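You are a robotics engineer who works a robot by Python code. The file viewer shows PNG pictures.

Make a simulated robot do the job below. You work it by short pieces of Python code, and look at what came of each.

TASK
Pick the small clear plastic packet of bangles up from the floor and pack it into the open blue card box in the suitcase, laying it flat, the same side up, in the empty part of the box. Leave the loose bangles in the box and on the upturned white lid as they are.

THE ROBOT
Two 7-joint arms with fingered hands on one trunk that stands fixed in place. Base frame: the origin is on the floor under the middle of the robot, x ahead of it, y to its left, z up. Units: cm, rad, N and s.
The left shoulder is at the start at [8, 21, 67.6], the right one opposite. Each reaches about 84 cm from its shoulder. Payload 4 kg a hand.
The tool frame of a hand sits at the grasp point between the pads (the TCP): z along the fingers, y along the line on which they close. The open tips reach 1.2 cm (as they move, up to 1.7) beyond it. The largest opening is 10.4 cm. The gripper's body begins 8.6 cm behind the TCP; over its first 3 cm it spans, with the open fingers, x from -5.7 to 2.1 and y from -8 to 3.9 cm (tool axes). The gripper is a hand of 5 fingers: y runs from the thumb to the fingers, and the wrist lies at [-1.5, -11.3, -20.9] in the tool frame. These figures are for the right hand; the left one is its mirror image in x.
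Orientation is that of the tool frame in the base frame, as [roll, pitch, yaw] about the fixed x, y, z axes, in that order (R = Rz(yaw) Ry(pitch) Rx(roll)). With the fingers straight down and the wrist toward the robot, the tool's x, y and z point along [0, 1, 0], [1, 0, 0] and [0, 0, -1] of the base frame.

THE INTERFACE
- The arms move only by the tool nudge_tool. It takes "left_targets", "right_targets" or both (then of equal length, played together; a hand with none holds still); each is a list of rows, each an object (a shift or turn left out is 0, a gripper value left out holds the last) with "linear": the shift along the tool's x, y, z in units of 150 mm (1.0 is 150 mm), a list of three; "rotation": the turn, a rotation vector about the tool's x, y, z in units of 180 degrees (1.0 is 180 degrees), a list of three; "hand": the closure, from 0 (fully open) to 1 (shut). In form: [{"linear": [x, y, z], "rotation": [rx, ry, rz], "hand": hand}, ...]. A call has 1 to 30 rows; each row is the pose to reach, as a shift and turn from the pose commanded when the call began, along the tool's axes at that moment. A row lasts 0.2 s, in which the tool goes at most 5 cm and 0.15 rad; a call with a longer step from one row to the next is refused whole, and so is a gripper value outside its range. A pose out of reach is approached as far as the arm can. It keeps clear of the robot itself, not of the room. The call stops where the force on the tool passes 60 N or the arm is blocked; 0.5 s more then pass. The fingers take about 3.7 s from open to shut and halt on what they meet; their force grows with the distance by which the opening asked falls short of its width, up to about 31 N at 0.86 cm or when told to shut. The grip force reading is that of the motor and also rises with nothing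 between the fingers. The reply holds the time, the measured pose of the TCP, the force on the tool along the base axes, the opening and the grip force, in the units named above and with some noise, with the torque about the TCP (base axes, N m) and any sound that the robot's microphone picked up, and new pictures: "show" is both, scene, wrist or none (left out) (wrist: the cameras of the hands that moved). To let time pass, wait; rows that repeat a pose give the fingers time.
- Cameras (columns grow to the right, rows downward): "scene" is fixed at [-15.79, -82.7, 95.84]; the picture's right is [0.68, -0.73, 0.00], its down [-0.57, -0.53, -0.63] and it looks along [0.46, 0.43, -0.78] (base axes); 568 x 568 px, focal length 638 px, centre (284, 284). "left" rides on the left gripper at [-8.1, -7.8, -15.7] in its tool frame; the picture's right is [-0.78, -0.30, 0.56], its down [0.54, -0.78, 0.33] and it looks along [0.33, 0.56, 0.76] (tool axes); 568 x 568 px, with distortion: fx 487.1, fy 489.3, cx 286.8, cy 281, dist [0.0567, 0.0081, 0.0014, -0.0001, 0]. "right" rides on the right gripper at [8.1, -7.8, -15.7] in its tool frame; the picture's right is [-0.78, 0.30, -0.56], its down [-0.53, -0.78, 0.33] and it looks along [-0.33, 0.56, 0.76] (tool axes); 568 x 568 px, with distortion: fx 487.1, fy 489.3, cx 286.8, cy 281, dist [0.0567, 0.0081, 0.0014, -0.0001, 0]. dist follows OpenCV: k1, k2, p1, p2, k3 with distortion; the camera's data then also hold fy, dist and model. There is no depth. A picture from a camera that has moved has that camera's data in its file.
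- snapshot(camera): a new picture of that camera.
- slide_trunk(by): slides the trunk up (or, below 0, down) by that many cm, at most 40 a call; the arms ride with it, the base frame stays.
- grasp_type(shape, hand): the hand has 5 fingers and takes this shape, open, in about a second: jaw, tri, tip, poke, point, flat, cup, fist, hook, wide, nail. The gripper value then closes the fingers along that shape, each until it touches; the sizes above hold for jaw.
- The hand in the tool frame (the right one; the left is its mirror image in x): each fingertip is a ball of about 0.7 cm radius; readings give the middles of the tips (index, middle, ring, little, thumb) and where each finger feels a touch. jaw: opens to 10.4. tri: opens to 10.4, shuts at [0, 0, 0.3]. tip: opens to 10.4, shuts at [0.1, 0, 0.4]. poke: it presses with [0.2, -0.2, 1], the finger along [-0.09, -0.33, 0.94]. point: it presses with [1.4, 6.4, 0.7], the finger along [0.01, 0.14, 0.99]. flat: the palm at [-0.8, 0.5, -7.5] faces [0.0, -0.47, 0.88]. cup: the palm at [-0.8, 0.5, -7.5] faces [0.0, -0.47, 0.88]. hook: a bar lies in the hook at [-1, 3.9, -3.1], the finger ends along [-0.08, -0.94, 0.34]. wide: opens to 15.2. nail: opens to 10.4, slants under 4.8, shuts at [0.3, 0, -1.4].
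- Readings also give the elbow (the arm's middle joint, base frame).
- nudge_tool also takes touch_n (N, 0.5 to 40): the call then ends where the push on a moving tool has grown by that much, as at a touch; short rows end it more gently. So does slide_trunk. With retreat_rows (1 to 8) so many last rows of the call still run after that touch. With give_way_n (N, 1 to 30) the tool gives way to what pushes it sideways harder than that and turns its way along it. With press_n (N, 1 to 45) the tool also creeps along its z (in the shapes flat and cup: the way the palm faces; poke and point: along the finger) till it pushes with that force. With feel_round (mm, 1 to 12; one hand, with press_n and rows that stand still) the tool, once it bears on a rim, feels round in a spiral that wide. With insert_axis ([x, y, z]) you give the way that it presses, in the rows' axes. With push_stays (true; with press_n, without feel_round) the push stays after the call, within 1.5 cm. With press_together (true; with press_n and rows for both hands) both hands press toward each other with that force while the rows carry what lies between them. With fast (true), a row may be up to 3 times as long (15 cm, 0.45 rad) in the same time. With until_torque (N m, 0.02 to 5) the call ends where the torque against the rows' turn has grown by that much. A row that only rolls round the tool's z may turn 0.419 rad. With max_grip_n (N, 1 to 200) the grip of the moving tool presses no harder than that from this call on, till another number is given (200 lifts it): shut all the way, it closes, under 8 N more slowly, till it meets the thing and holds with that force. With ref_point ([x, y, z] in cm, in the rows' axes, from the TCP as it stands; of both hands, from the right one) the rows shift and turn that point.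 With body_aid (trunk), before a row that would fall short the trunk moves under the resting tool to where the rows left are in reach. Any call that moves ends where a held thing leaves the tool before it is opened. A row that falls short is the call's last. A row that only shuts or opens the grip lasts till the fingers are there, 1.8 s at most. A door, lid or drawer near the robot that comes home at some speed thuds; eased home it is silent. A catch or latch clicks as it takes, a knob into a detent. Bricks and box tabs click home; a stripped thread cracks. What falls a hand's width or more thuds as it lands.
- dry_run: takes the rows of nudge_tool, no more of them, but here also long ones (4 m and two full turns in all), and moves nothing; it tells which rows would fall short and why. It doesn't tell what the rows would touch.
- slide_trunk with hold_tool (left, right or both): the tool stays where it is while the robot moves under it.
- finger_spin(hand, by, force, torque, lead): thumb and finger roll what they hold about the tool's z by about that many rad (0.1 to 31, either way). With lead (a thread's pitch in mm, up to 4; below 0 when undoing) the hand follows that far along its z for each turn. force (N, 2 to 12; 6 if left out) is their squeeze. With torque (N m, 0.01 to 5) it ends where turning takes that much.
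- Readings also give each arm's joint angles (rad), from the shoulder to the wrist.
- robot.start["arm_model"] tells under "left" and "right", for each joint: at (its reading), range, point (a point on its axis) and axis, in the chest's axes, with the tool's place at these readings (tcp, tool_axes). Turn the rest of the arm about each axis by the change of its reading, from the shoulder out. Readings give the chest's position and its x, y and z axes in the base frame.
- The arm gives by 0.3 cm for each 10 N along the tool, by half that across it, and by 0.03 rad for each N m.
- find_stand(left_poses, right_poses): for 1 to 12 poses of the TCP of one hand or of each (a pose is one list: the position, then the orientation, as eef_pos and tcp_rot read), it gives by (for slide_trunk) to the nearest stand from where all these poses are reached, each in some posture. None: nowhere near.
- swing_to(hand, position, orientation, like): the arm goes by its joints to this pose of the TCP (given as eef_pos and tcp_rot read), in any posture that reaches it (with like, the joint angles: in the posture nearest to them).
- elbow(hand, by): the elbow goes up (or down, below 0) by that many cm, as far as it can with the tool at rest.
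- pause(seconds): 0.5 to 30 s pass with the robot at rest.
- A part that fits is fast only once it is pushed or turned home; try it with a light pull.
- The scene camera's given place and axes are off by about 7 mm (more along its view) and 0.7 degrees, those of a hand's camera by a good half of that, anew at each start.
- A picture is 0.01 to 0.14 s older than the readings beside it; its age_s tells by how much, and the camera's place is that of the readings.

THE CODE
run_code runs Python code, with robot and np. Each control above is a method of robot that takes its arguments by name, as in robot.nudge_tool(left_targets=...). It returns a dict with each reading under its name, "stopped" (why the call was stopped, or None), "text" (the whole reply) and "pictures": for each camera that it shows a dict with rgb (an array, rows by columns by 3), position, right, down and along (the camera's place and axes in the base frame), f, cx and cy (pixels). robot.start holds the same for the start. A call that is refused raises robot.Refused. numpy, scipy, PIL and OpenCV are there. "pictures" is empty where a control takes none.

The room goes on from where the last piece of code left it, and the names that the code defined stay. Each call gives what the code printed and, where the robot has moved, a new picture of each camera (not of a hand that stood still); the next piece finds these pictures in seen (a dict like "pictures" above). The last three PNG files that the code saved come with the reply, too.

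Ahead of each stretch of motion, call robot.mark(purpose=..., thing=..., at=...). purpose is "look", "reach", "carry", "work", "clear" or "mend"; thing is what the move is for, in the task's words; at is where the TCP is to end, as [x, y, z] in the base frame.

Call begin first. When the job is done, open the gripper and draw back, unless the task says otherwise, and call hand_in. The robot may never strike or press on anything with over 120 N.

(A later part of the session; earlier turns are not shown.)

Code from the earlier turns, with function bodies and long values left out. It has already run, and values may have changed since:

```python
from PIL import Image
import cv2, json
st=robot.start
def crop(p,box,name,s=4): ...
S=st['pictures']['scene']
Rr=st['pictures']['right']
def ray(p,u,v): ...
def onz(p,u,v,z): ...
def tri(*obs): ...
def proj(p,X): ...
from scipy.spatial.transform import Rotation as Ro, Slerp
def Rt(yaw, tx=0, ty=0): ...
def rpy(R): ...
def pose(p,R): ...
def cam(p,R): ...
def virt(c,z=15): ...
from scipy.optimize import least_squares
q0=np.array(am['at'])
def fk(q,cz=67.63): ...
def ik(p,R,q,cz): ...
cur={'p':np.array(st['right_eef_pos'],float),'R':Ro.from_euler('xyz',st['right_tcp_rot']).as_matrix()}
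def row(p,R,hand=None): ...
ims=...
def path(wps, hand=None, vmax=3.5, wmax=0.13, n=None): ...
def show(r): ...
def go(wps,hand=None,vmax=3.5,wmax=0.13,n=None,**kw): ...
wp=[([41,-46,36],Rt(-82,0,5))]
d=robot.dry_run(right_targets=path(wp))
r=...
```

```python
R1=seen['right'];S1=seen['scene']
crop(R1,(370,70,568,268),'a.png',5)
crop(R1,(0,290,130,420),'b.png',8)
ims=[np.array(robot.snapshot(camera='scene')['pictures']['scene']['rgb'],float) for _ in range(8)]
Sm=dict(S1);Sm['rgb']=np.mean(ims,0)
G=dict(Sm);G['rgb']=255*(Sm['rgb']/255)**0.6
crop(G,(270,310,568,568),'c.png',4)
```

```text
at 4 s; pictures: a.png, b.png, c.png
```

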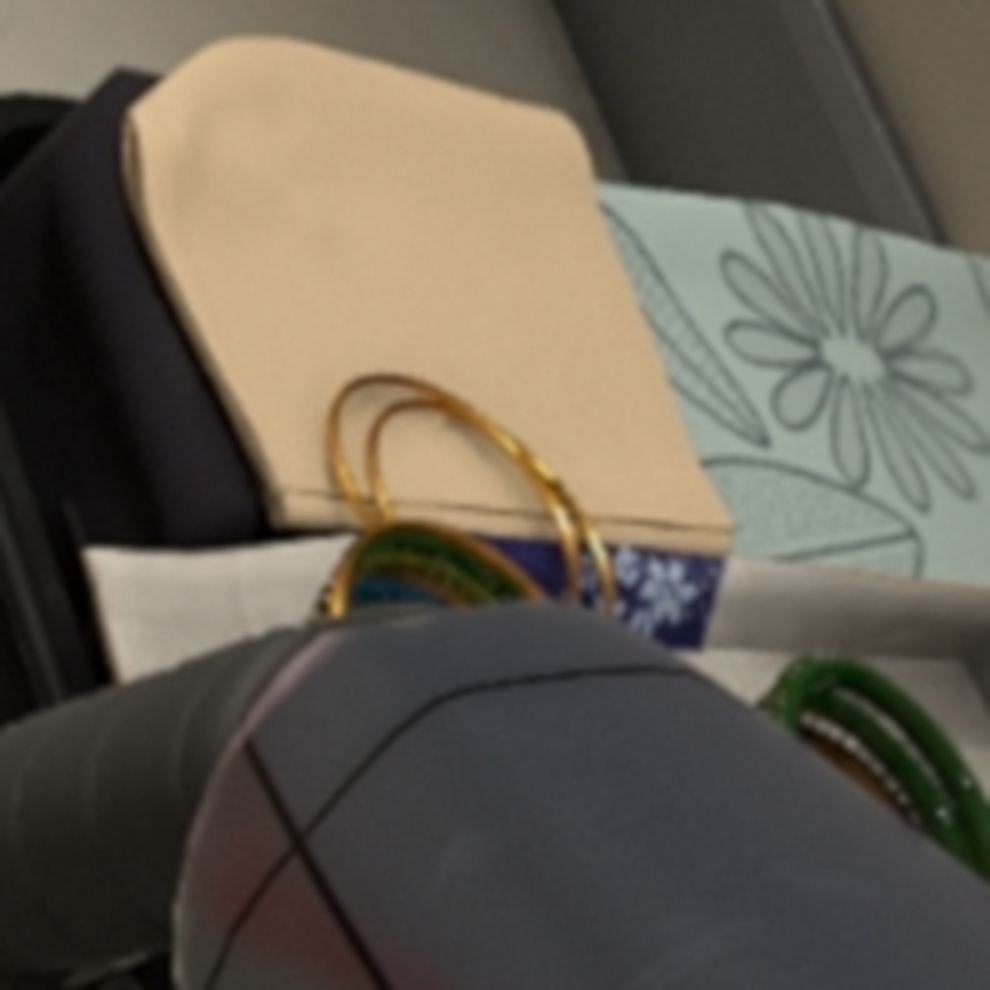

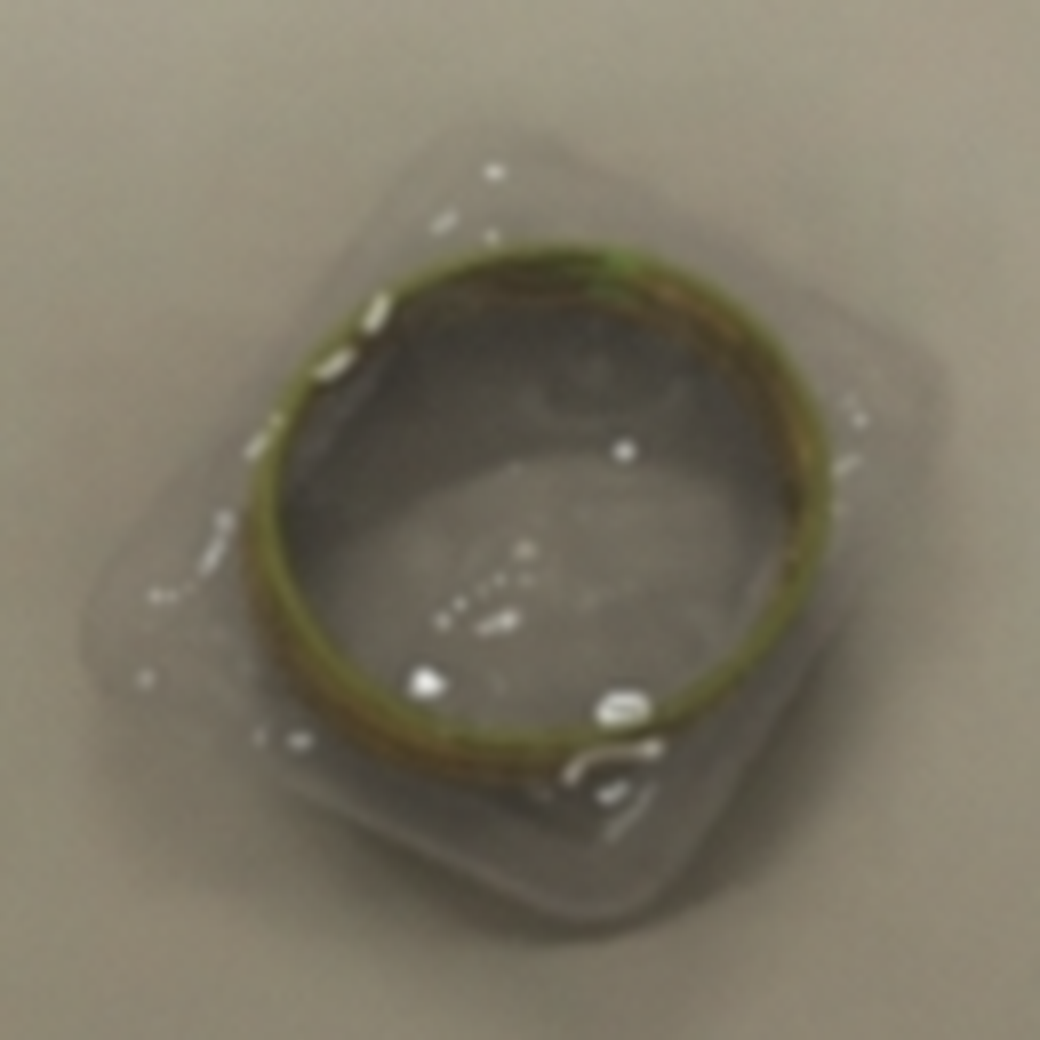

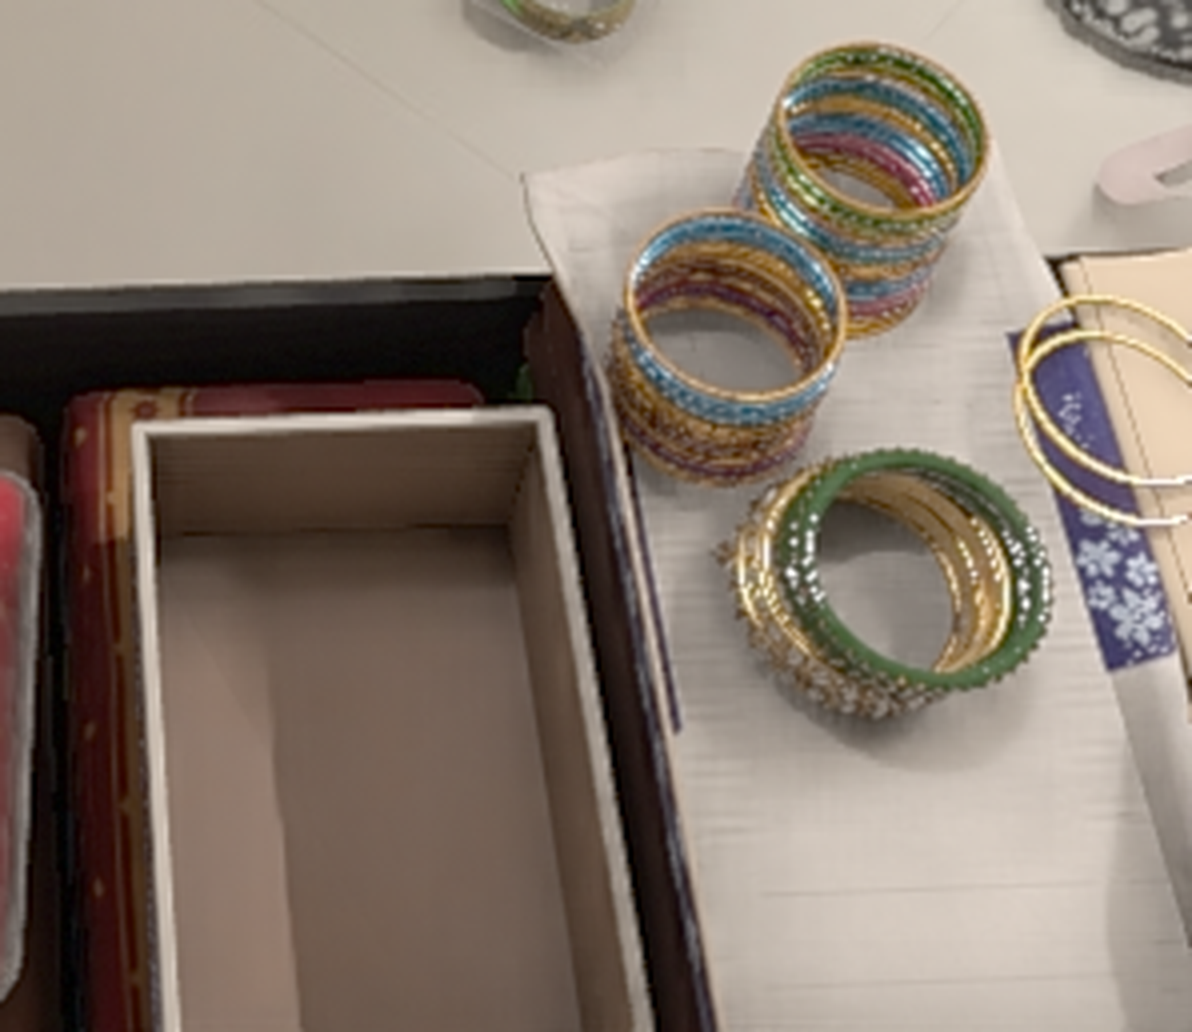

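```python
c1=(545/8,290+500/8);c0=(220+487/8,280+463/8)
print(tri((R1,*c1),(Rr,*c0)), tri((R1,*c1),(Rr,*c0),(S,368+180/4,260+163/4)))
def ortho(p,z,c,half,s=40,yaw=0):
    n=int(2*half*s);g=(np.arange(n)-n/2)/s
    A,B=np.meshgrid(g,g) # right = +x' , up = +y'
    ca,sa=np.cos(np.radians(yaw)),np.sin(np.radians(yaw))
    X=np.stack([c[0]+A*ca+B*sa,c[1]+A*sa-B*ca,np.full_like(A,z)],-1).reshape(-1,3)
    uv=proj(p,X).reshape(n,n,2).astype(np.float32)
    im=cv2.remap(np.array(p['rgb']).astype('uint8'),uv[...,0],uv[...,1],cv2.INTER_CUBIC)
    for i in range(-int(half),int(half)+1):
        for j in range(-int(half),int(half)+1):
            cv2.circle(im,(int(n/2+i*s),int(n/2+j*s)),2 if (i%5 or j%5) else 3,(255,0,0) if (i==0 or j==0) else (0,0,255),-1)
    return im
ims=[np.array(robot.snapshot(camera='right')['pictures']['right']['rgb'],float) for _ in range(6)]
R1m=dict(R1);R1m['rgb']=np.clip((np.mean(ims,0)-50)*2,0,255)
c=(50.5,-52.3)
Image.fromarray(np.vstack([np.hstack([ortho(R1m,z,c,7),ortho(Rr,z,c,7)]) for z in (1.4,2.8)])).save('a.png')
# floor check: tile crossing & lid features
print('lid blue corner',tri((R1,370+727/5,70+553/5),(S,270+1173/4,310+657/4)),tri((R1,370+700/5,70+650/5),(S,270+1108/4,310+670/4)))
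print('cloth corner',tri((R1,370+272/5,70+525/5),(S,270+1062/4,310+262/4)))
```

```text
(array([ 49.49, -51.42,   3.87]), [0.21, 0.21]) (array([ 49.9 , -51.65,   4.17]), [0.61, 0.55, 1.05])
lid blue corner (array([ 25.08, -85.84,  27.36]), [0.73, 0.73]) (array([ 24.13, -84.67,  26.14]), [0.84, 0.84])
cloth corner (array([ 34.63, -77.15,  26.59]), [0.9, 0.9])
at 4 s; pictures: a.png
```

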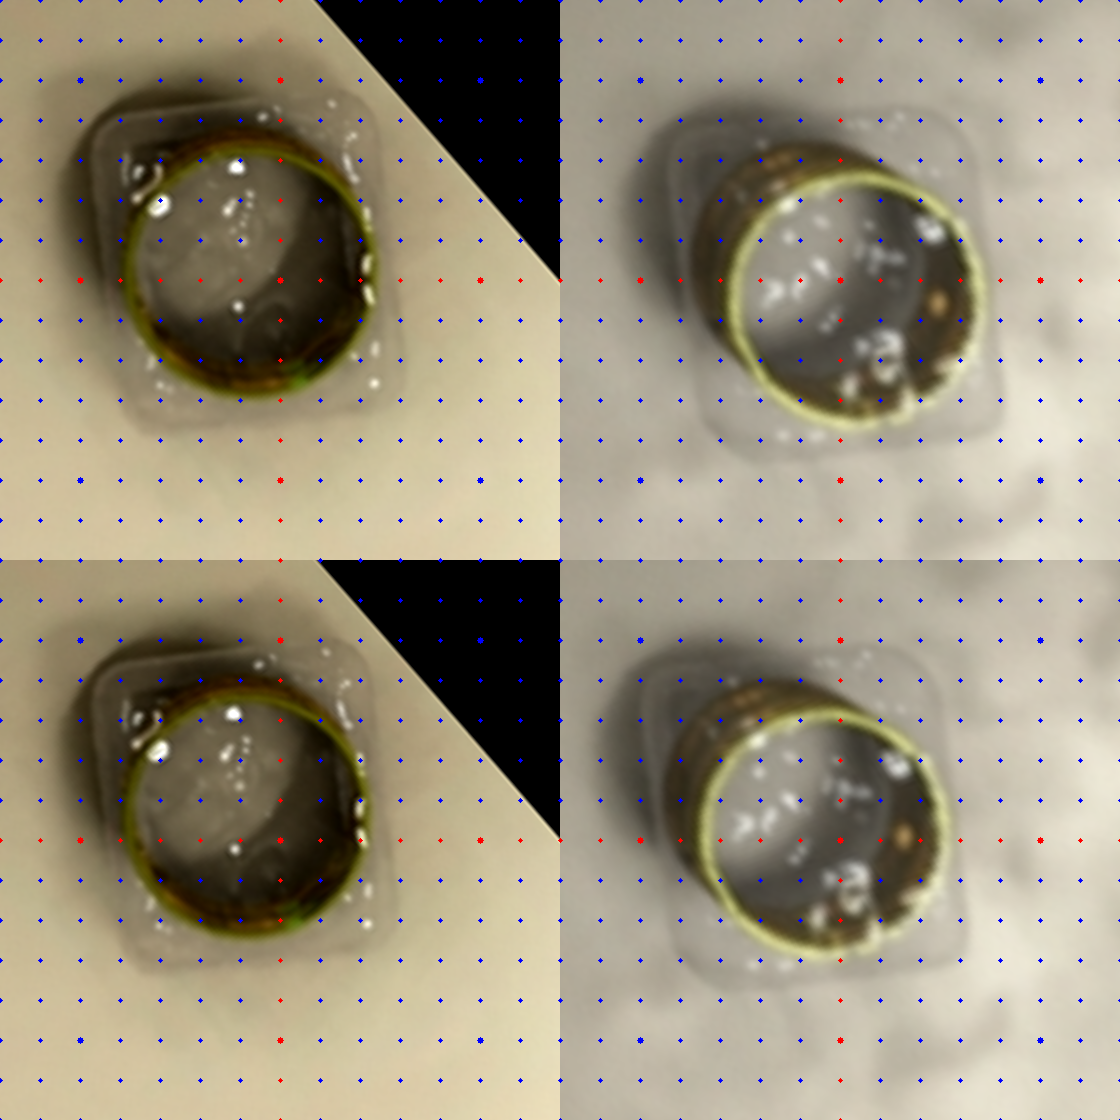

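```python
crop(G,(0,100,200,450),'a.png',3)
for z in (0,3,15,20,25,30):
    print(z,onz(S,35,432,z),onz(S,150,335,z),'| led',onz(S,127,303,z),onz(S,3,389,z),onz(S,146,212,z),'top',onz(S,113,268,z),onz(S,127,172,z))
for ty in (0,4,6,8,10):
    print(ty,ik(np.array([50.3,-51.8,1.3]),Rt(-83.5,0,ty),np.array(r['right_joint angles']),62.6))
for z in (18,20,22,24):
    print(z,[onz(S,270+u/4,310+v/4,z) for u,v in [(133,423),(550,408),(162,1030),(655,1030)]])
for z in (12,14,16,18):
    print(z,[onz(S,270+u/4,310+v/4,z) for u,v in [(160,535),(510,524),(582,1030)]])
```

```text
0 [ -9.77 -21.63   0.  ] [ 15.15 -20.45   0.  ] | led [ 16.84 -11.63   0.  ] [ -9.05 -10.83   0.  ] [34.68  4.67  0.  ] top [20.34 -2.75  0.  ] [39.83 17.69  0.  ]
3 [ -9.96 -23.54   3.  ] [ 14.18 -22.4    3.  ] | led [ 15.82 -13.86   3.  ] [ -9.26 -13.08   3.  ] [33.1   1.94  3.  ] top [19.21 -5.26  3.  ] [38.09 14.55  3.  ]
15 [-10.71 -31.19  15.  ] [ 10.31 -30.19  15.  ] | led [ 11.73 -22.75  15.  ] [-10.1  -22.08  15.  ] [26.78 -9.   15.  ] top [ 14.68 -15.27  15.  ] [31.12  1.98 15.  ]
20 [-11.03 -34.37  20.  ] [  8.7  -33.44  20.  ] | led [ 10.03 -26.46  20.  ] [-10.45 -25.83  20.  ] [ 24.15 -13.56  20.  ] top [ 12.8  -19.44  20.  ] [28.22 -3.26 20.  ]
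25 [-11.34 -37.56  25.  ] [  7.08 -36.69  25.  ] | led [  8.33 -30.17  25.  ] [-10.8  -29.58  25.  ] [ 21.51 -18.12  25.  ] top [ 10.91 -23.61  25.  ] [25.32 -8.5  25.  ]
30 [-11.66 -40.75  30.  ] [  5.47 -39.94  30.  ] | led [  6.62 -33.88  30.  ] [-11.16 -33.33  30.  ] [ 18.88 -22.68  30.  ] top [  9.03 -27.78  30.  ] [ 22.42 -13.73  30.  ]
0 (array([ 0.46,  0.8 , -0.04,  0.06, -0.87, -0.69,  1.67]), np.float64(0.0028738908817970274))
4 (array([ 0.47,  0.69,  0.04,  0.24, -0.88, -0.67,  1.61]), np.float64(0.0013179915547928025))
6 (array([ 0.47,  0.66,  0.07,  0.3 , -0.88, -0.65,  1.59]), np.float64(0.0011166683261158354))
8 (array([ 0.48,  0.62,  0.1 ,  0.35, -0.88, -0.62,  1.58]), np.float64(0.0009960768931627584))
10 (array([ 0.48,  0.6 ,  0.13,  0.39, -0.88, -0.59,  1.57]), np.float64(0.0009197747449515767))
18 [array([ 15.05, -57.35,  18.  ]), array([ 25.07, -67.23,  18.  ]), array([  1.32, -70.86,  18.  ]), array([ 11.04, -81.23,  18.  ])]
20 [array([ 14.26, -58.  ,  20.  ]), array([ 24.02, -67.63,  20.  ]), array([  0.88, -71.16,  20.  ]), array([ 10.35, -81.27,  20.  ])]
22 [array([ 13.46, -58.65,  22.  ]), array([ 22.97, -68.02,  22.  ]), array([  0.44, -71.47,  22.  ]), array([  9.66, -81.31,  22.  ])]
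24 [array([ 12.67, -59.3 ,  24.  ]), array([ 21.92, -68.42,  24.  ]), array([  0.  , -71.77,  24.  ]), array([  8.97, -81.35,  24.  ])]
12 [array([ 14.86, -58.98,  12.  ]), array([ 23.59, -67.69,  12.  ]), array([ 11.56, -79.47,  12.  ])]
14 [array([ 14.13, -59.55,  14.  ]), array([ 22.65, -68.05,  14.  ]), array([ 10.91, -79.54,  14.  ])]
16 [array([ 13.4 , -60.11,  16.  ]), array([ 21.72, -68.41,  16.  ]), array([ 10.25, -79.62,  16.  ])]
18 [array([ 12.67, -60.68,  18.  ]), array([ 20.78, -68.77,  18.  ]), array([  9.6, -79.7,  18. ])]
at 4 s; pictures: a.png
```

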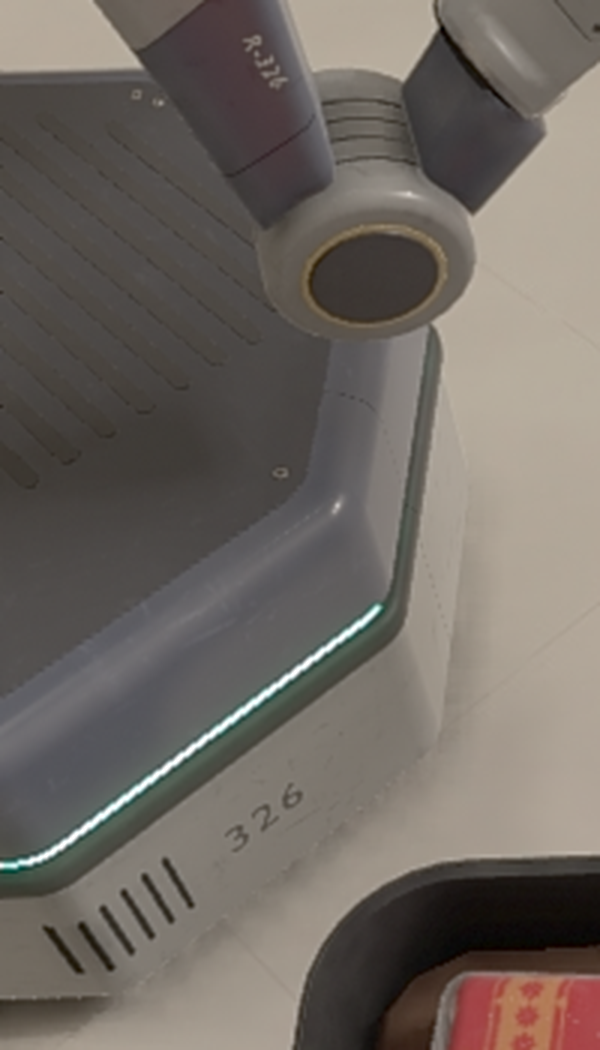

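```python
Rg=Rt(-83.5,0,6)
robot.mark(purpose='reach',thing='packet of bangles',at=[50.2,-51.8,8])
r=robot.slide_trunk(by=-5.0);show(r)
cur['p']=cur['p']+[0,0,r['chest position'][2]-67.63]
if not r['stopped']:
    wp=[([49.5,-51.3,15],Rg),([50.2,-51.8,8],Rg)]
    d=robot.dry_run(right_targets=path(wp)+[row([50.3,-51.8,1.3],Rg)]);print(d['text'])
    if 'every row' in d['text']: r=go(wp)
```

```text
stopped None
time_s 5.0
right_eef_pos [40.93, -46.07, 31.03]
right_tcp_rot [-3.14, -0.086, 0.143]
right_force [0.0, 0.3, -0.3]
right_wrist_torque [0.03, -0.04, 0.01]
right_gripper_width 10.35
right_grasp_force 0.1
right_shape jaw
right_fingertips [[0.57, 5.68, 0.32], [-1.06, 5.89, 0.44], [-2.87, 5.83, 0.04], [-4.28, 5.7, -1.83], [-0.02, -5.85, 0.16]]
right_joint angles [0.25, 0.33, 0.267, 1.841, -0.531, -1.644, 0.752]
right_elbow [15.69, -22.38, 33.94]
trunk travel left (down, up) [-0.1, 83.9]
chest position [0.14, -0.05, 62.62]
every row is in reach
right fingertips at the last pose, as now bent (base frame): [[51.5, -57.5, 1.2], [49.9, -57.8, 0.9], [48.1, -58.0, 1.1], [46.4, -58.0, 2.8], [49.6, -45.9, 1.2]]
time_s: 7.5
right_eef_pos: [50.4, -51.63, 7.91]
right_tcp_rot: [-3.138, -0.105, 0.117]
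right_force: [-0.5, -0.4, -0.4]
right_wrist_torque: [-0.02, -0.01, 0.02]
right_gripper_width: 10.35
right_grasp_force: 0.1
right_shape: jaw
right_fingertips: [[0.57, 5.68, 0.32], [-1.06, 5.89, 0.44], [-2.87, 5.83, 0.04], [-4.28, 5.7, -1.83], [-0.02, -5.85, 0.16]]
right_joint angles: [0.361, 0.52, 0.267, 0.768, -0.719, -0.859, 1.225]
right_elbow: [20.61, -25.1, 35.53]
right joints allow a turn about the tool's z of: [0.698, -1.92]
trunk travel left (down, up): [-0.1, 83.9]
chest position: [0.16, -0.06, 62.62]
chest axes: [[1.0, 0.0, -0.002], [0.0, 1.0, 0.0011], [0.002, -0.0011, 1.0]]
at 7 s; pictures: scene, right, left
```

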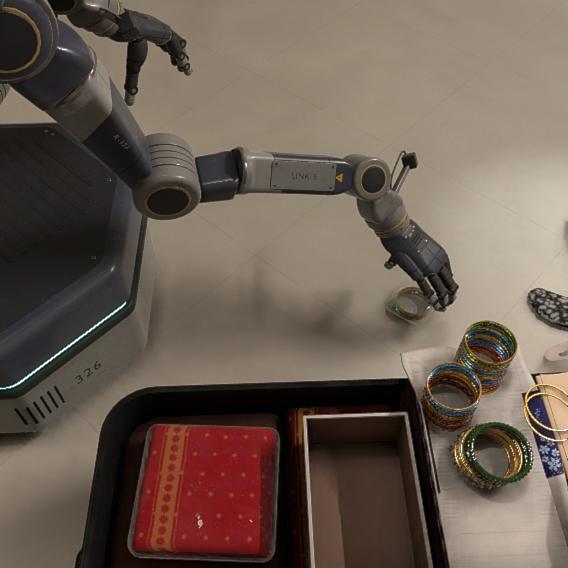

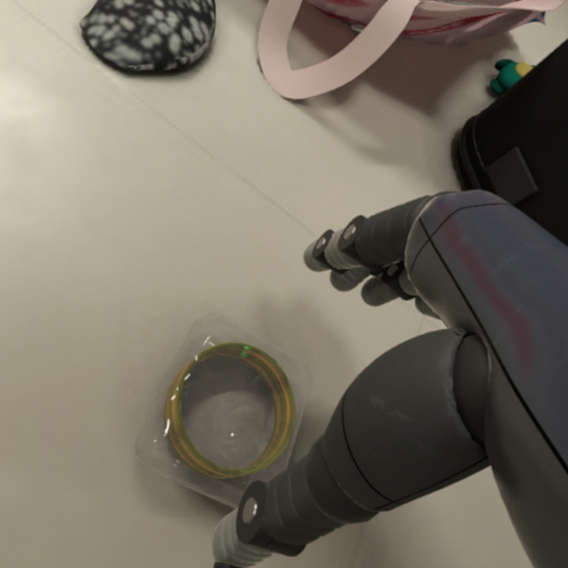

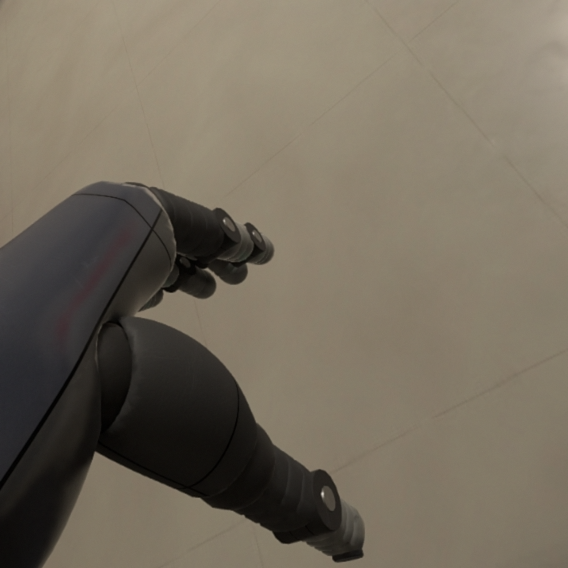

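```python
def avg(camn,n=6):
    ps=[robot.snapshot(camera=camn)['pictures'][camn] for _ in range(n)]
    o=dict(ps[0])
    for k in('rgb','position','right','down','along'):o[k]=np.mean([np.array(p[k],float) for p in ps],0)
    return o
R2=avg('right');S2=avg('scene',3);r2=r
E=dict(R2);E['rgb']=np.clip((R2['rgb']-50)*2,0,255)
c=(50,-52)
Image.fromarray(np.vstack([np.hstack([ortho(E,z,c,7),ortho(R1m,z,c,7)]) for z in (1.6,2.8)])).save('a.png')
im=np.array(E['rgb']).astype('uint8').copy()
Rm=Ro.from_euler('xyz',r['right_tcp_rot']).as_matrix()
tips=np.array(r['right_fingertips'])@Rm.T+r['right_eef_pos']
im=cv2.resize(np.array(R2['rgb']).astype('uint8'),None,fx=2,fy=2,interpolation=cv2.INTER_CUBIC)
for t,q in zip(tips,proj(R2,tips)):
    cv2.circle(im,(int(q[0]*2),int(q[1]*2)),int(2*487*.7/((t-R2['position'])@R2['along'])),(255,0,0),1)
Image.fromarray(im).save('b.png')
im=cv2.resize(np.array(S2['rgb']).astype('uint8')[220:340,360:480],None,fx=8,fy=8,interpolation=cv2.INTER_CUBIC)
for q in proj(S2,tips): cv2.circle(im,(int((q[0]-360)*8),int((q[1]-220)*8)),32,(255,0,0),1)
Image.fromarray(im).save('c.png')
```

```text
at 7 s; pictures: a.png, b.png, c.png
```

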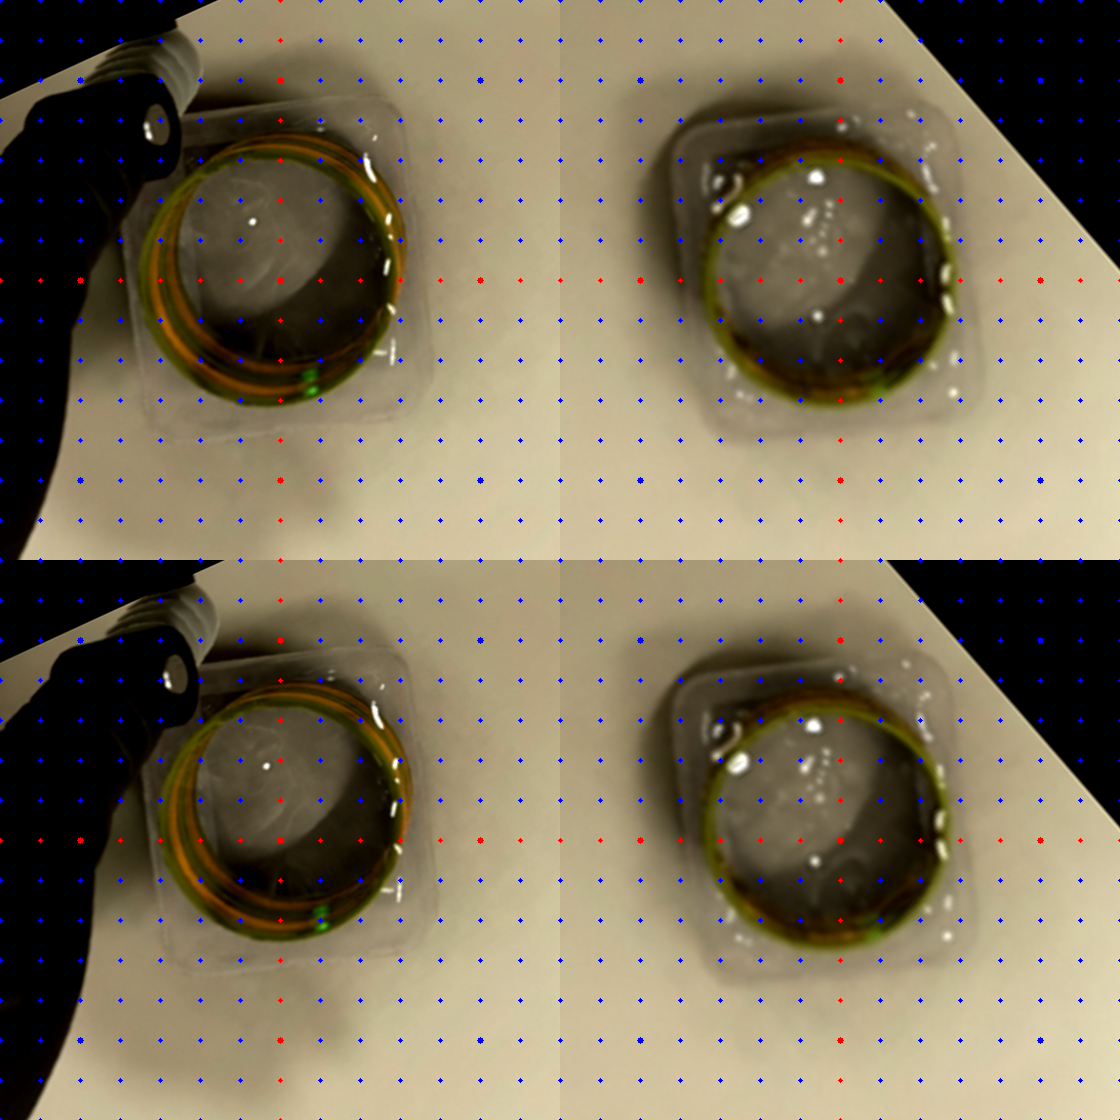

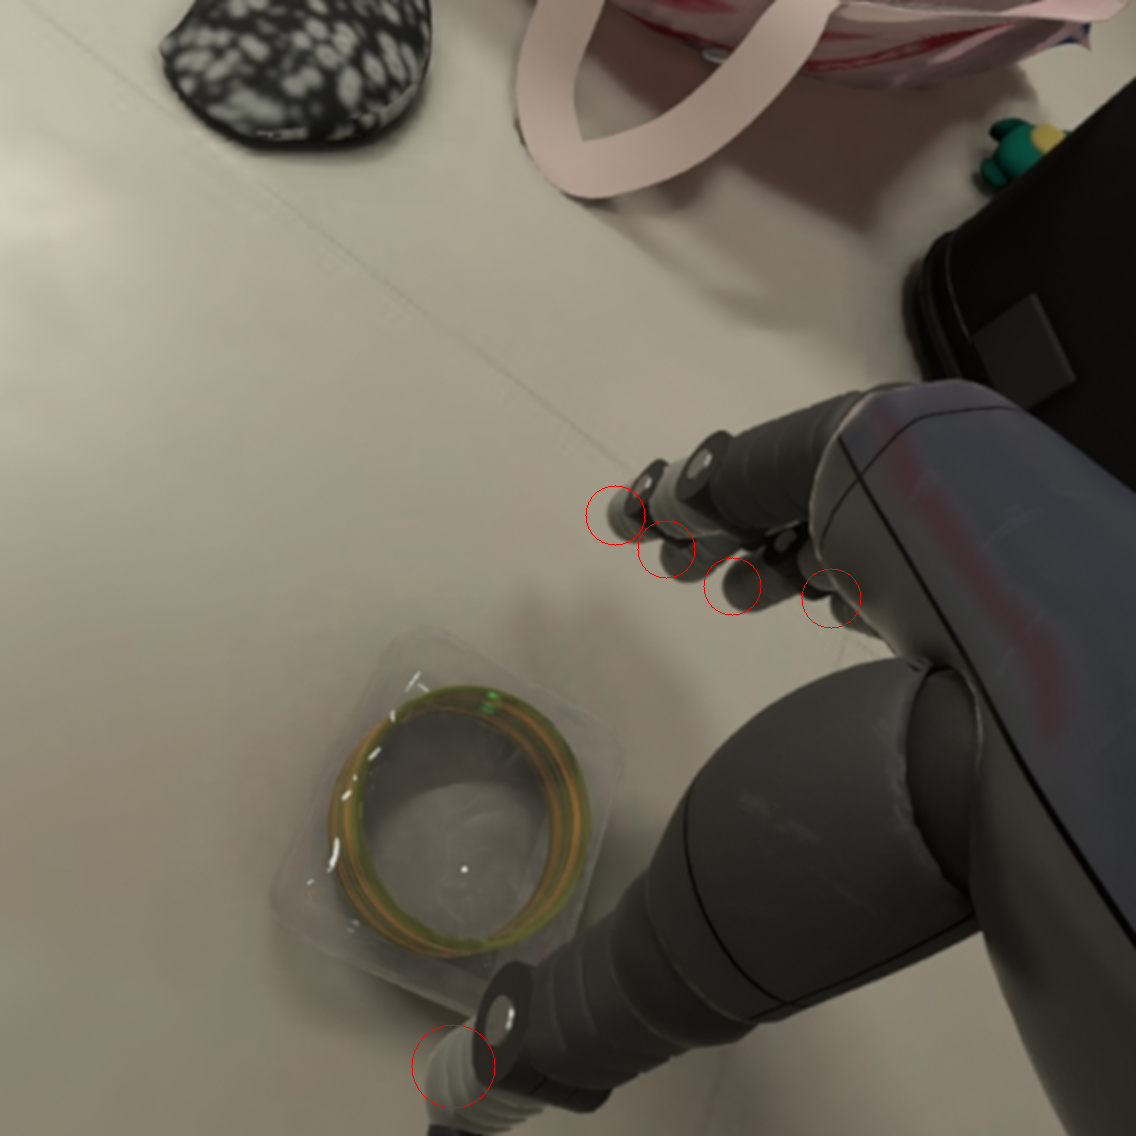

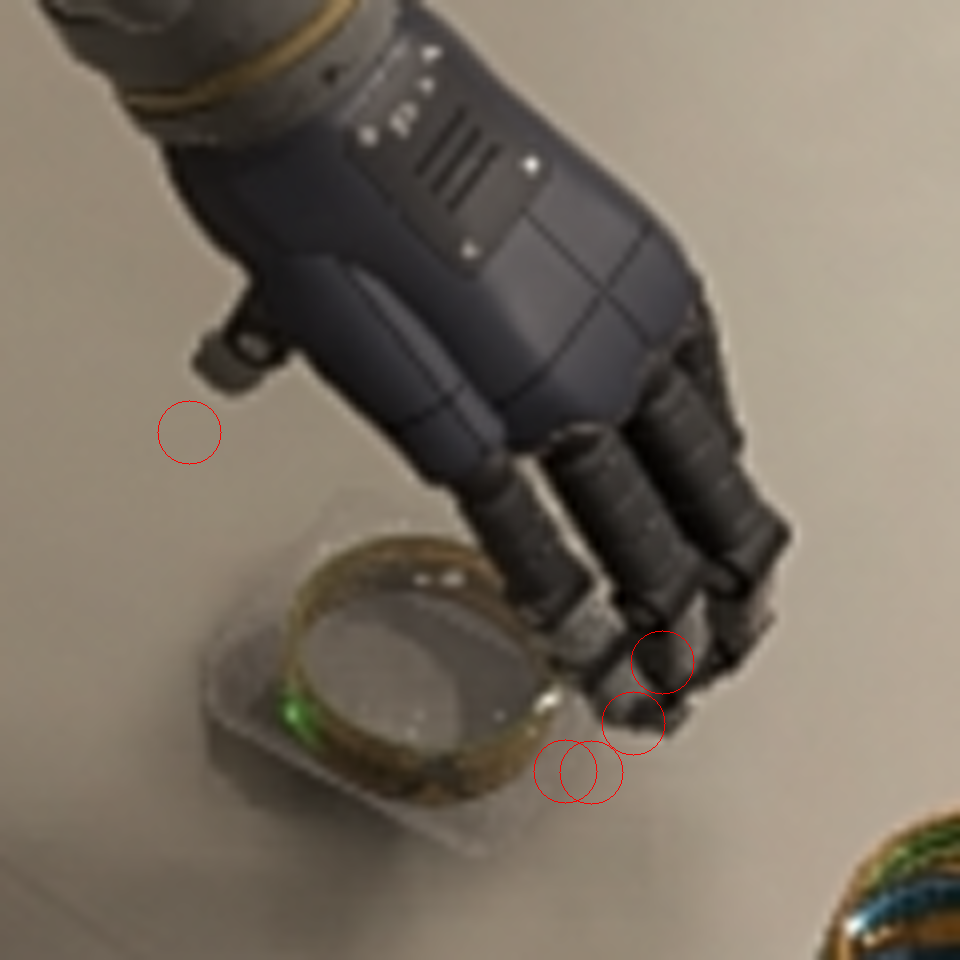

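```python
def tile(items,name,s=8,h=24):
    out=[]
    for p,(u,v) in items:
        a=np.array(p['rgb'],float);a=np.pad(a,((h,h),(h,h),(0,0)),mode='edge')[v:v+2*h,u:u+2*h]
        a=(a-a.min())/(a.max()-a.min())*255
        im=cv2.resize(a.astype('uint8'),None,fx=s,fy=s,interpolation=cv2.INTER_CUBIC)
        cv2.drawMarker(im,(h*s,h*s),(255,0,0),cv2.MARKER_CROSS,14,1);cv2.putText(im,str((u,v)),(4,16),0,.5,(0,80,255),2)
        out.append(im)
    while len(out)%3:out.append(out[0]*0)
    Image.fromarray(np.vstack([np.hstack(out[i:i+3]) for i in range(0,len(out),3)])).save(name)
X=onz(R1,216,311,0);print(X,proj(S,X),proj(Rr,X),proj(R2,X))
X=onz(S,257,255,0);print(X,proj(Rr,X),proj(R1,X))
tile([(S,(240,204)),(S,(122,73)),(S2,(131,100)),(S1,(339,155)),(S2,(388,265)),(Sm,(257,255)),(R1,(216,311)),(Sm,(413,300)),(Rr,(281,338))],'a.png')
```

```text
[ 39.83 -66.1    0.  ] [[438.09 400.12]] [[330.48 468.14]] [[426.24 315.16]]
[ 42.13 -21.03   0.  ] [[-11.92 255.02]] [[-203.8   854.17]]
at 7 s; pictures: a.png
```

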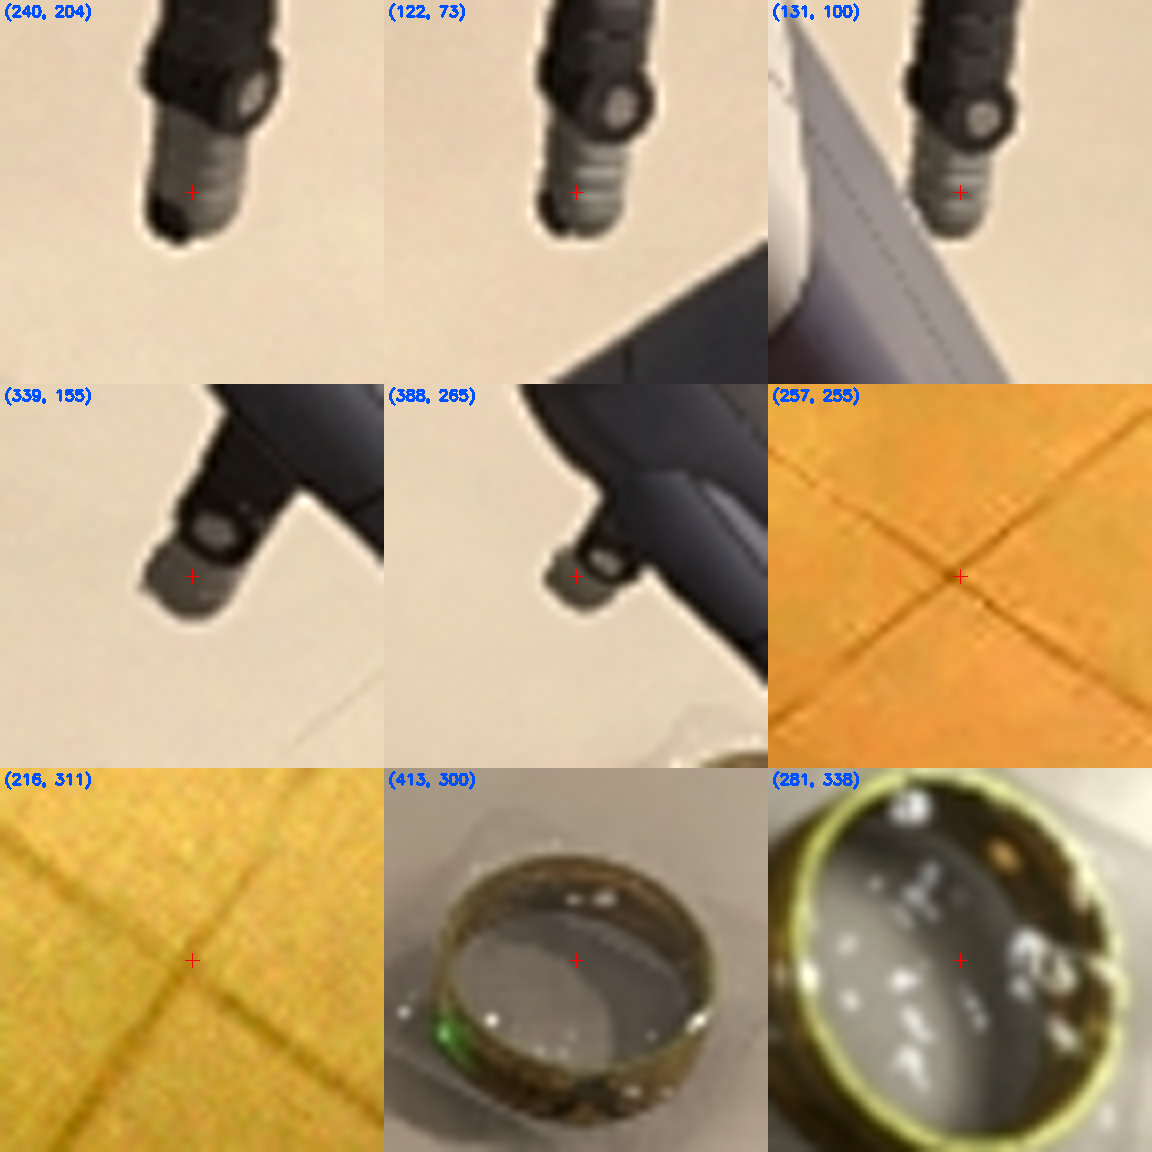

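```python
def corr(p,x):
    A=np.array([p['right'],p['down'],p['along']],float).T
    B=A@Ro.from_rotvec(np.radians(x[3:6])).as_matrix()
    o=dict(p);o['position']=np.array(p['position'])+A@x[:3];o['right'],o['down'],o['along']=B.T;return o
def tipw(pos,rot,t): return np.array(pos)+Ro.from_euler('xyz',rot).as_matrix()@t
th=[-0.02,-5.85,0.16]
known_s=[(tipw(st['right_eef_pos'],st['right_tcp_rot'],th),(240.5,204)),(tipw(st['left_eef_pos'],st['left_tcp_rot'],th),(123,73.5)),
 (tipw(r2['left_eef_pos'],r2['left_tcp_rot'],th),(130,101)),(tipw([40.97,-46.07,35.93],[-3.14,-0.086,0.143],th),(339,155)),(tipw(r2['right_eef_pos'],r2['right_tcp_rot'],th),(389,265))]
known_h=[(tips[0],(317.5,257.5)),(tips[1],(344,277)),(tips[2],(375.5,293))]
feat={'ring':[('h',R2,proj(R2,[49.675,-52,1.6])[0]),('h',R1,proj(R1,[49.71,-52.06,1.6])[0]),('h',Rr,proj(Rr,[50.91,-52.8,1.4])[0]),('s',S,(413,300.5))],
 'lid1':[('h',R1,(370+727/5,70+553/5)),('s',S,(270+1173/4,310+657/4))],'lid2':[('h',R1,(370+700/5,70+650/5)),('s',S,(270+1108/4,310+670/4))],
 'cloth':[('h',R1,(370+272/5,70+525/5)),('s',S,(270+1062/4,310+262/4))]}
L1=[('s',S,(256,255)),('s',S,(400,353.5)),('h',R1,(216,311)),('h',R1,(19,566)),('h',Rr,(1,285)),('h',Rr,(300,445))]
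L2=[('h',R1,(216,311)),('h',R1,(75,215)),('h',R2,(25,10)),('h',R2,(310,231.5))]
def solve():
    names=list(feat)
    x0=np.r_[np.zeros(12),-0.05,43,-64,np.concatenate([tri(*[(p,*uv) for _,p,uv in feat[n]])[0] for n in names])]
    def f(x):
        C=lambda k,p:corr(p,x[:6] if k=='h' else x[6:12])
        e=[x[:3]/.35,x[3:6]/.35,x[6:9]/[.6,.6,1.],x[9:12]/.6]
        for X,uv in known_s:e.append((proj(C('s',S),X)[0]-uv)/1.2)
        for X,uv in known_h:e.append((proj(C('h',R2),X)[0]-uv)/3)
        for i,n in enumerate(names):
            for k,p,uv in feat[n]:e.append((proj(C(k,p),x[15+3*i:18+3*i])[0]-uv)/1.5)
        a=x[12]
        for k,p,uv in L1:e.append([(onz(C(k,p),*uv,0)[:2]@[np.cos(a),np.sin(a)]-x[13])/.3])
        for k,p,uv in L2:e.append([(onz(C(k,p),*uv,0)[:2]@[-np.sin(a),np.cos(a)]-x[14])/.3])
        return np.concatenate(e)
    s=least_squares(f,x0);print('cost',s.cost,'max',abs(s.fun).max());print(s.x[:6],s.x[6:12])
    pts={n:s.x[15+3*i:18+3*i] for i,n in enumerate(names)};print(pts);return s.x[:6],s.x[6:12],pts
xh,xs,pts=solve()
c=pts['ring'][:2]
Sc=corr(Sm,xs);Se=dict(corr(S2,xs));Se['rgb']=np.clip((Sm['rgb']-70)*2.3,0,255)
Image.fromarray(np.vstack([np.hstack([ortho(corr(E,xh),1.5,c,7,yaw=6.5),ortho(corr(R1m,xh),1.5,c,7,yaw=6.5)]),np.hstack([ortho(corr(Rr,xh),1.5,c,7,yaw=6.5),ortho(Se,1.5,c,7,yaw=6.5)])])).save('a.png')
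```

```text
cost 19.682507557503367 max 4.185703389220166
[-0.26  0.06  0.19  0.27 -0.33 -0.29] [-0.04  0.36  0.65 -0.52 -0.4   0.48]
{'ring': array([ 50.18, -51.67,   2.21]), 'lid1': array([ 24.84, -86.16,  26.26]), 'lid2': array([ 23.87, -85.01,  25.01]), 'cloth': array([ 34.39, -77.45,  25.37])}
at 7 s; pictures: a.png
```

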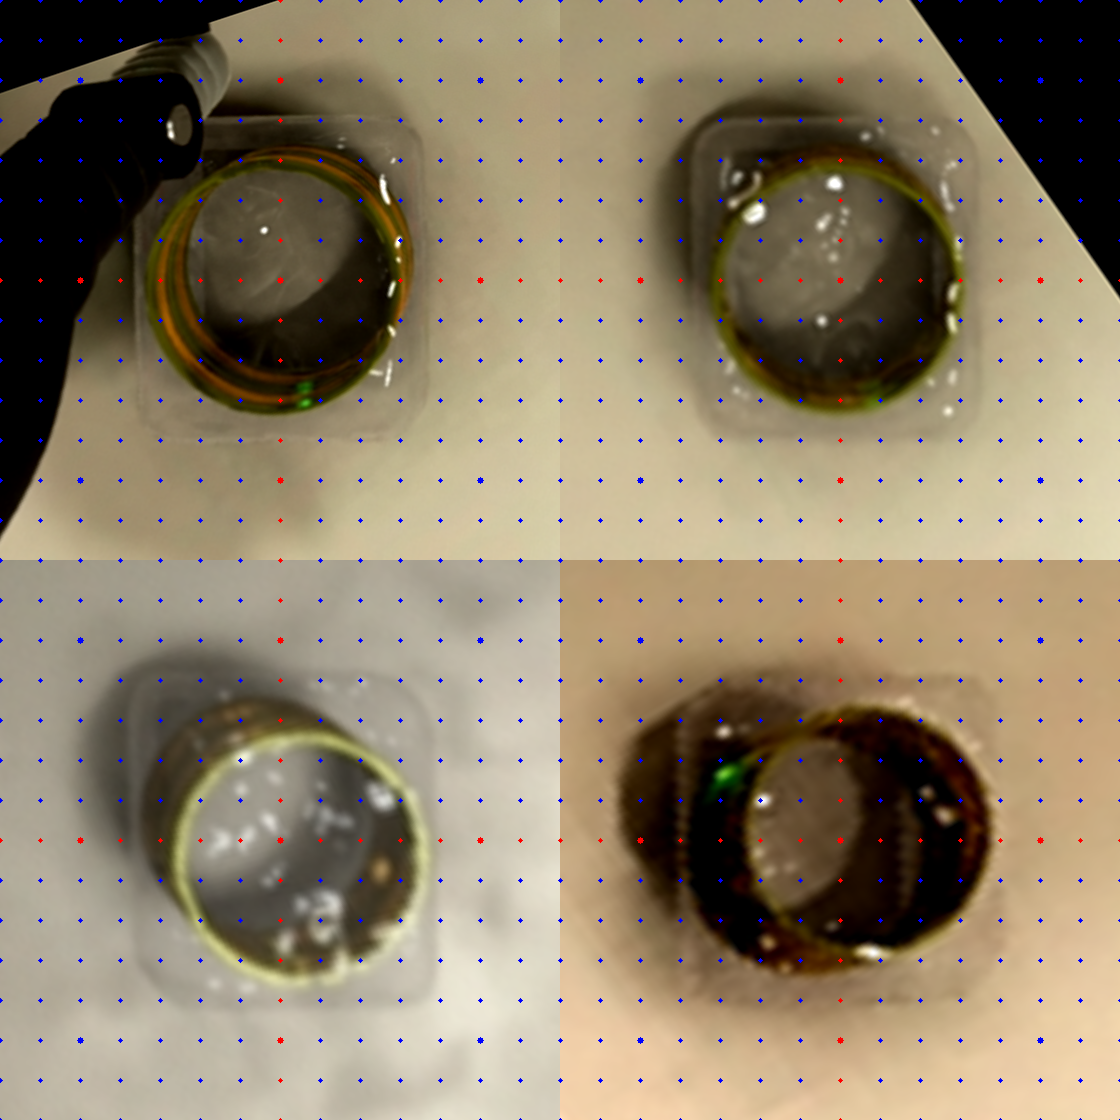

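```python
robot.mark(purpose='reach',thing='packet of bangles',at=[50.6,-51.65,1.5])
r=go([([50.6,-51.65,1.5],Rg)],vmax=1.6,touch_n=6)
if not r['stopped']:
    r=go([(cur['p'],cur['R'])],hand=1.0,n=1,max_grip_n=8)
```

```text
time_s: 10.5
right_eef_pos: [50.64, -51.47, 1.51]
right_tcp_rot: [-3.138, -0.105, 0.117]
right_force: [-0.3, 0.3, -0.3]
right_wrist_torque: [-0.05, 0.0, -0.03]
right_gripper_width: 10.35
right_grasp_force: 0.1
right_shape: jaw
right_fingertips: [[0.57, 5.68, 0.32], [-1.06, 5.89, 0.44], [-2.87, 5.83, 0.04], [-4.28, 5.7, -1.83], [-0.02, -5.85, 0.16]]
right_joint angles: [0.442, 0.649, 0.192, 0.328, -0.942, -0.646, 1.548]
right_elbow: [23.28, -27.73, 37.42]
right joints allow a turn about the tool's z of: [0.175, -0.349]
trunk travel left (down, up): [-0.1, 83.9]
chest position: [0.16, -0.07, 62.62]
chest axes: [[1.0, 0.0, -0.0021], [0.0, 1.0, 0.0012], [0.0021, -0.0012, 1.0]]
time_s: 12.4
right_eef_pos: [50.65, -51.45, 1.53]
right_tcp_rot: [-3.138, -0.105, 0.117]
right_force: [0.1, 0.7, 1.2]
right_mean force: [0.01, 0.13, 0.04]
right_wrist_torque: [-0.02, 0.03, 0.0]
right_gripper_width: 7.61
right_grasp_force: 7.7
right_shape: jaw
right_fingertips: [[0.58, 4.45, 0.43], [-1.13, 4.48, 0.35], [-2.78, 4.57, -0.03], [-4.32, 4.15, -1.17], [0.1, -4.49, 0.28]]
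right_touch: [[0.59, 4.03, 0.28], [-1.13, 3.98, 0.16], [-2.76, 3.96, 0.0], -, [0.06, -4.01, 0.22]]
right_joint angles: [0.44, 0.649, 0.192, 0.33, -0.941, -0.646, 1.546]
right_elbow: [22.94, -27.57, 37.57]
right joints allow a turn about the tool's z of: [0.175, -0.349]
trunk travel left (down, up): [-0.1, 83.9]
chest position: [0.16, -0.07, 62.61]
chest axes: [[1.0, 0.0, -0.0021], [0.0, 1.0, 0.0012], [0.0021, -0.0012, 1.0]]
at 12 s; pictures: scene, right
```

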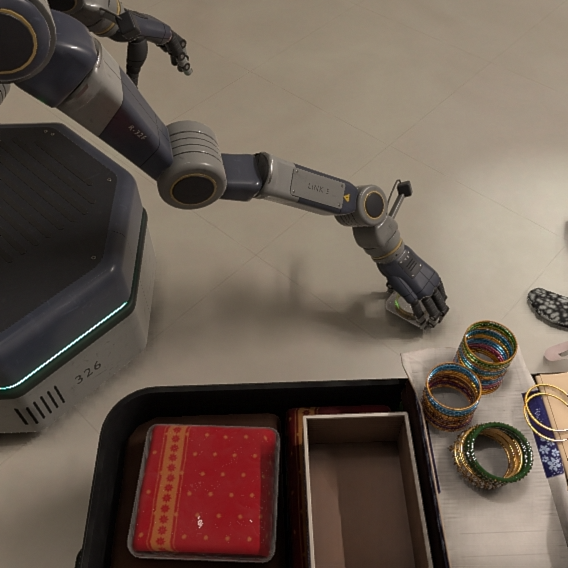

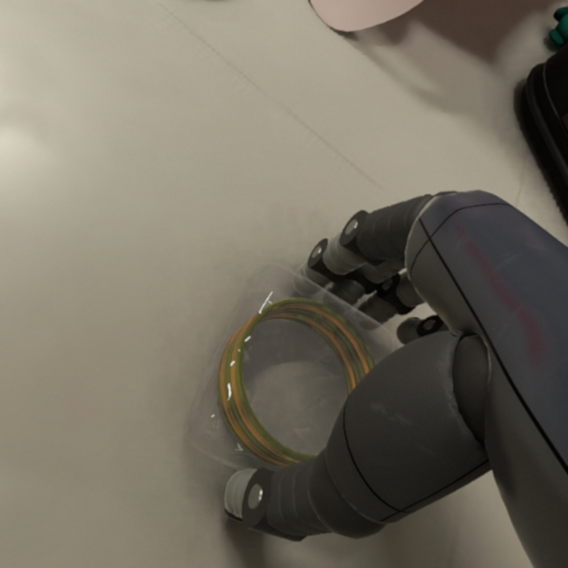

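```python
R3=seen['right'];r3=r
for z in (18,20,22,24):
    print(z,[onz(Sc,270+u/4,310+v/4,z) for u,v in [(133,423),(550,408),(162,1030),(655,1030)]])
for z in (12,14,16,18):
    print(z,[onz(Sc,270+u/4,310+v/4,z) for u,v in [(160,535),(510,524),(582,1030)]])
for u,v,z in [(453,386,30),(490,343,30),(500,452,29),(401,353,26),(518,345,26),(130,388,22),(568,372,22)]: print(onz(Sc,u,v,z))
handmask=cv2.GaussianBlur(np.array(R3['rgb']).astype('uint8'),(9,9),0).max(2)<85
ims=[virt(cam(p,Rt(y,0,6)),19) for p,y in [([26,-54,34],-136),([20,-56,34],-136),([18,-61,35],-136),([23,-53,30],-136)]]
Image.fromarray(np.vstack([np.hstack(ims[:2]),np.hstack(ims[2:])])).save('a.png')
wp=[([50,-51.3,10],Rg),([42,-49,27],Rt(-98,0,6)),([30,-51,34],Rt(-122,0,6)),([20,-57,34],Rt(-136,0,6))]
rows=path(wp);print(len(rows),robot.dry_run(right_targets=rows)['text'])
```

```text
18 [array([ 13.66, -57.53,  18.  ]), array([ 23.44, -67.33,  18.  ]), array([  0.13, -70.8 ,  18.  ]), array([  9.66, -81.07,  18.  ])]
20 [array([ 12.9 , -58.18,  20.  ]), array([ 22.42, -67.72,  20.  ]), array([ -0.28, -71.1 ,  20.  ]), array([  9.  , -81.11,  20.  ])]
22 [array([ 12.13, -58.83,  22.  ]), array([ 21.41, -68.12,  22.  ]), array([ -0.69, -71.41,  22.  ]), array([  8.34, -81.15,  22.  ])]
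24 [array([ 11.37, -59.48,  24.  ]), array([ 20.39, -68.51,  24.  ]), array([ -1.1 , -71.72,  24.  ]), array([  7.69, -81.19,  24.  ])]
12 [array([ 13.42, -59.11,  12.  ]), array([ 21.95, -67.75,  12.  ]), array([ 10.12, -79.32,  12.  ])]
14 [array([ 12.72, -59.67,  14.  ]), array([ 21.05, -68.11,  14.  ]), array([  9.5, -79.4,  14. ])]
16 [array([ 12.02, -60.24,  16.  ]), array([ 20.14, -68.46,  16.  ]), array([  8.87, -79.47,  16.  ])]
18 [array([ 11.32, -60.8 ,  18.  ]), array([ 19.23, -68.82,  18.  ]), array([  8.25, -79.55,  18.  ])]
[ 23.56 -71.59  30.  ]
[ 31.52 -71.56  30.  ]
[ 20.78 -79.73  29.  ]
[ 25.5  -63.41  26.  ]
[ 36.57 -73.67  26.  ]
[ -0.17 -39.69  22.  ]
[ 40.3  -80.11  22.  ]
18 every row is in reach
right fingertips at the last pose, as now bent (base frame): [[17.1, -60.6, 33.7], [15.9, -59.4, 33.5], [14.6, -58.3, 33.7], [13.8, -56.8, 34.8], [23.2, -54.0, 33.8]]
at 12 s; pictures: scene, a.png
```

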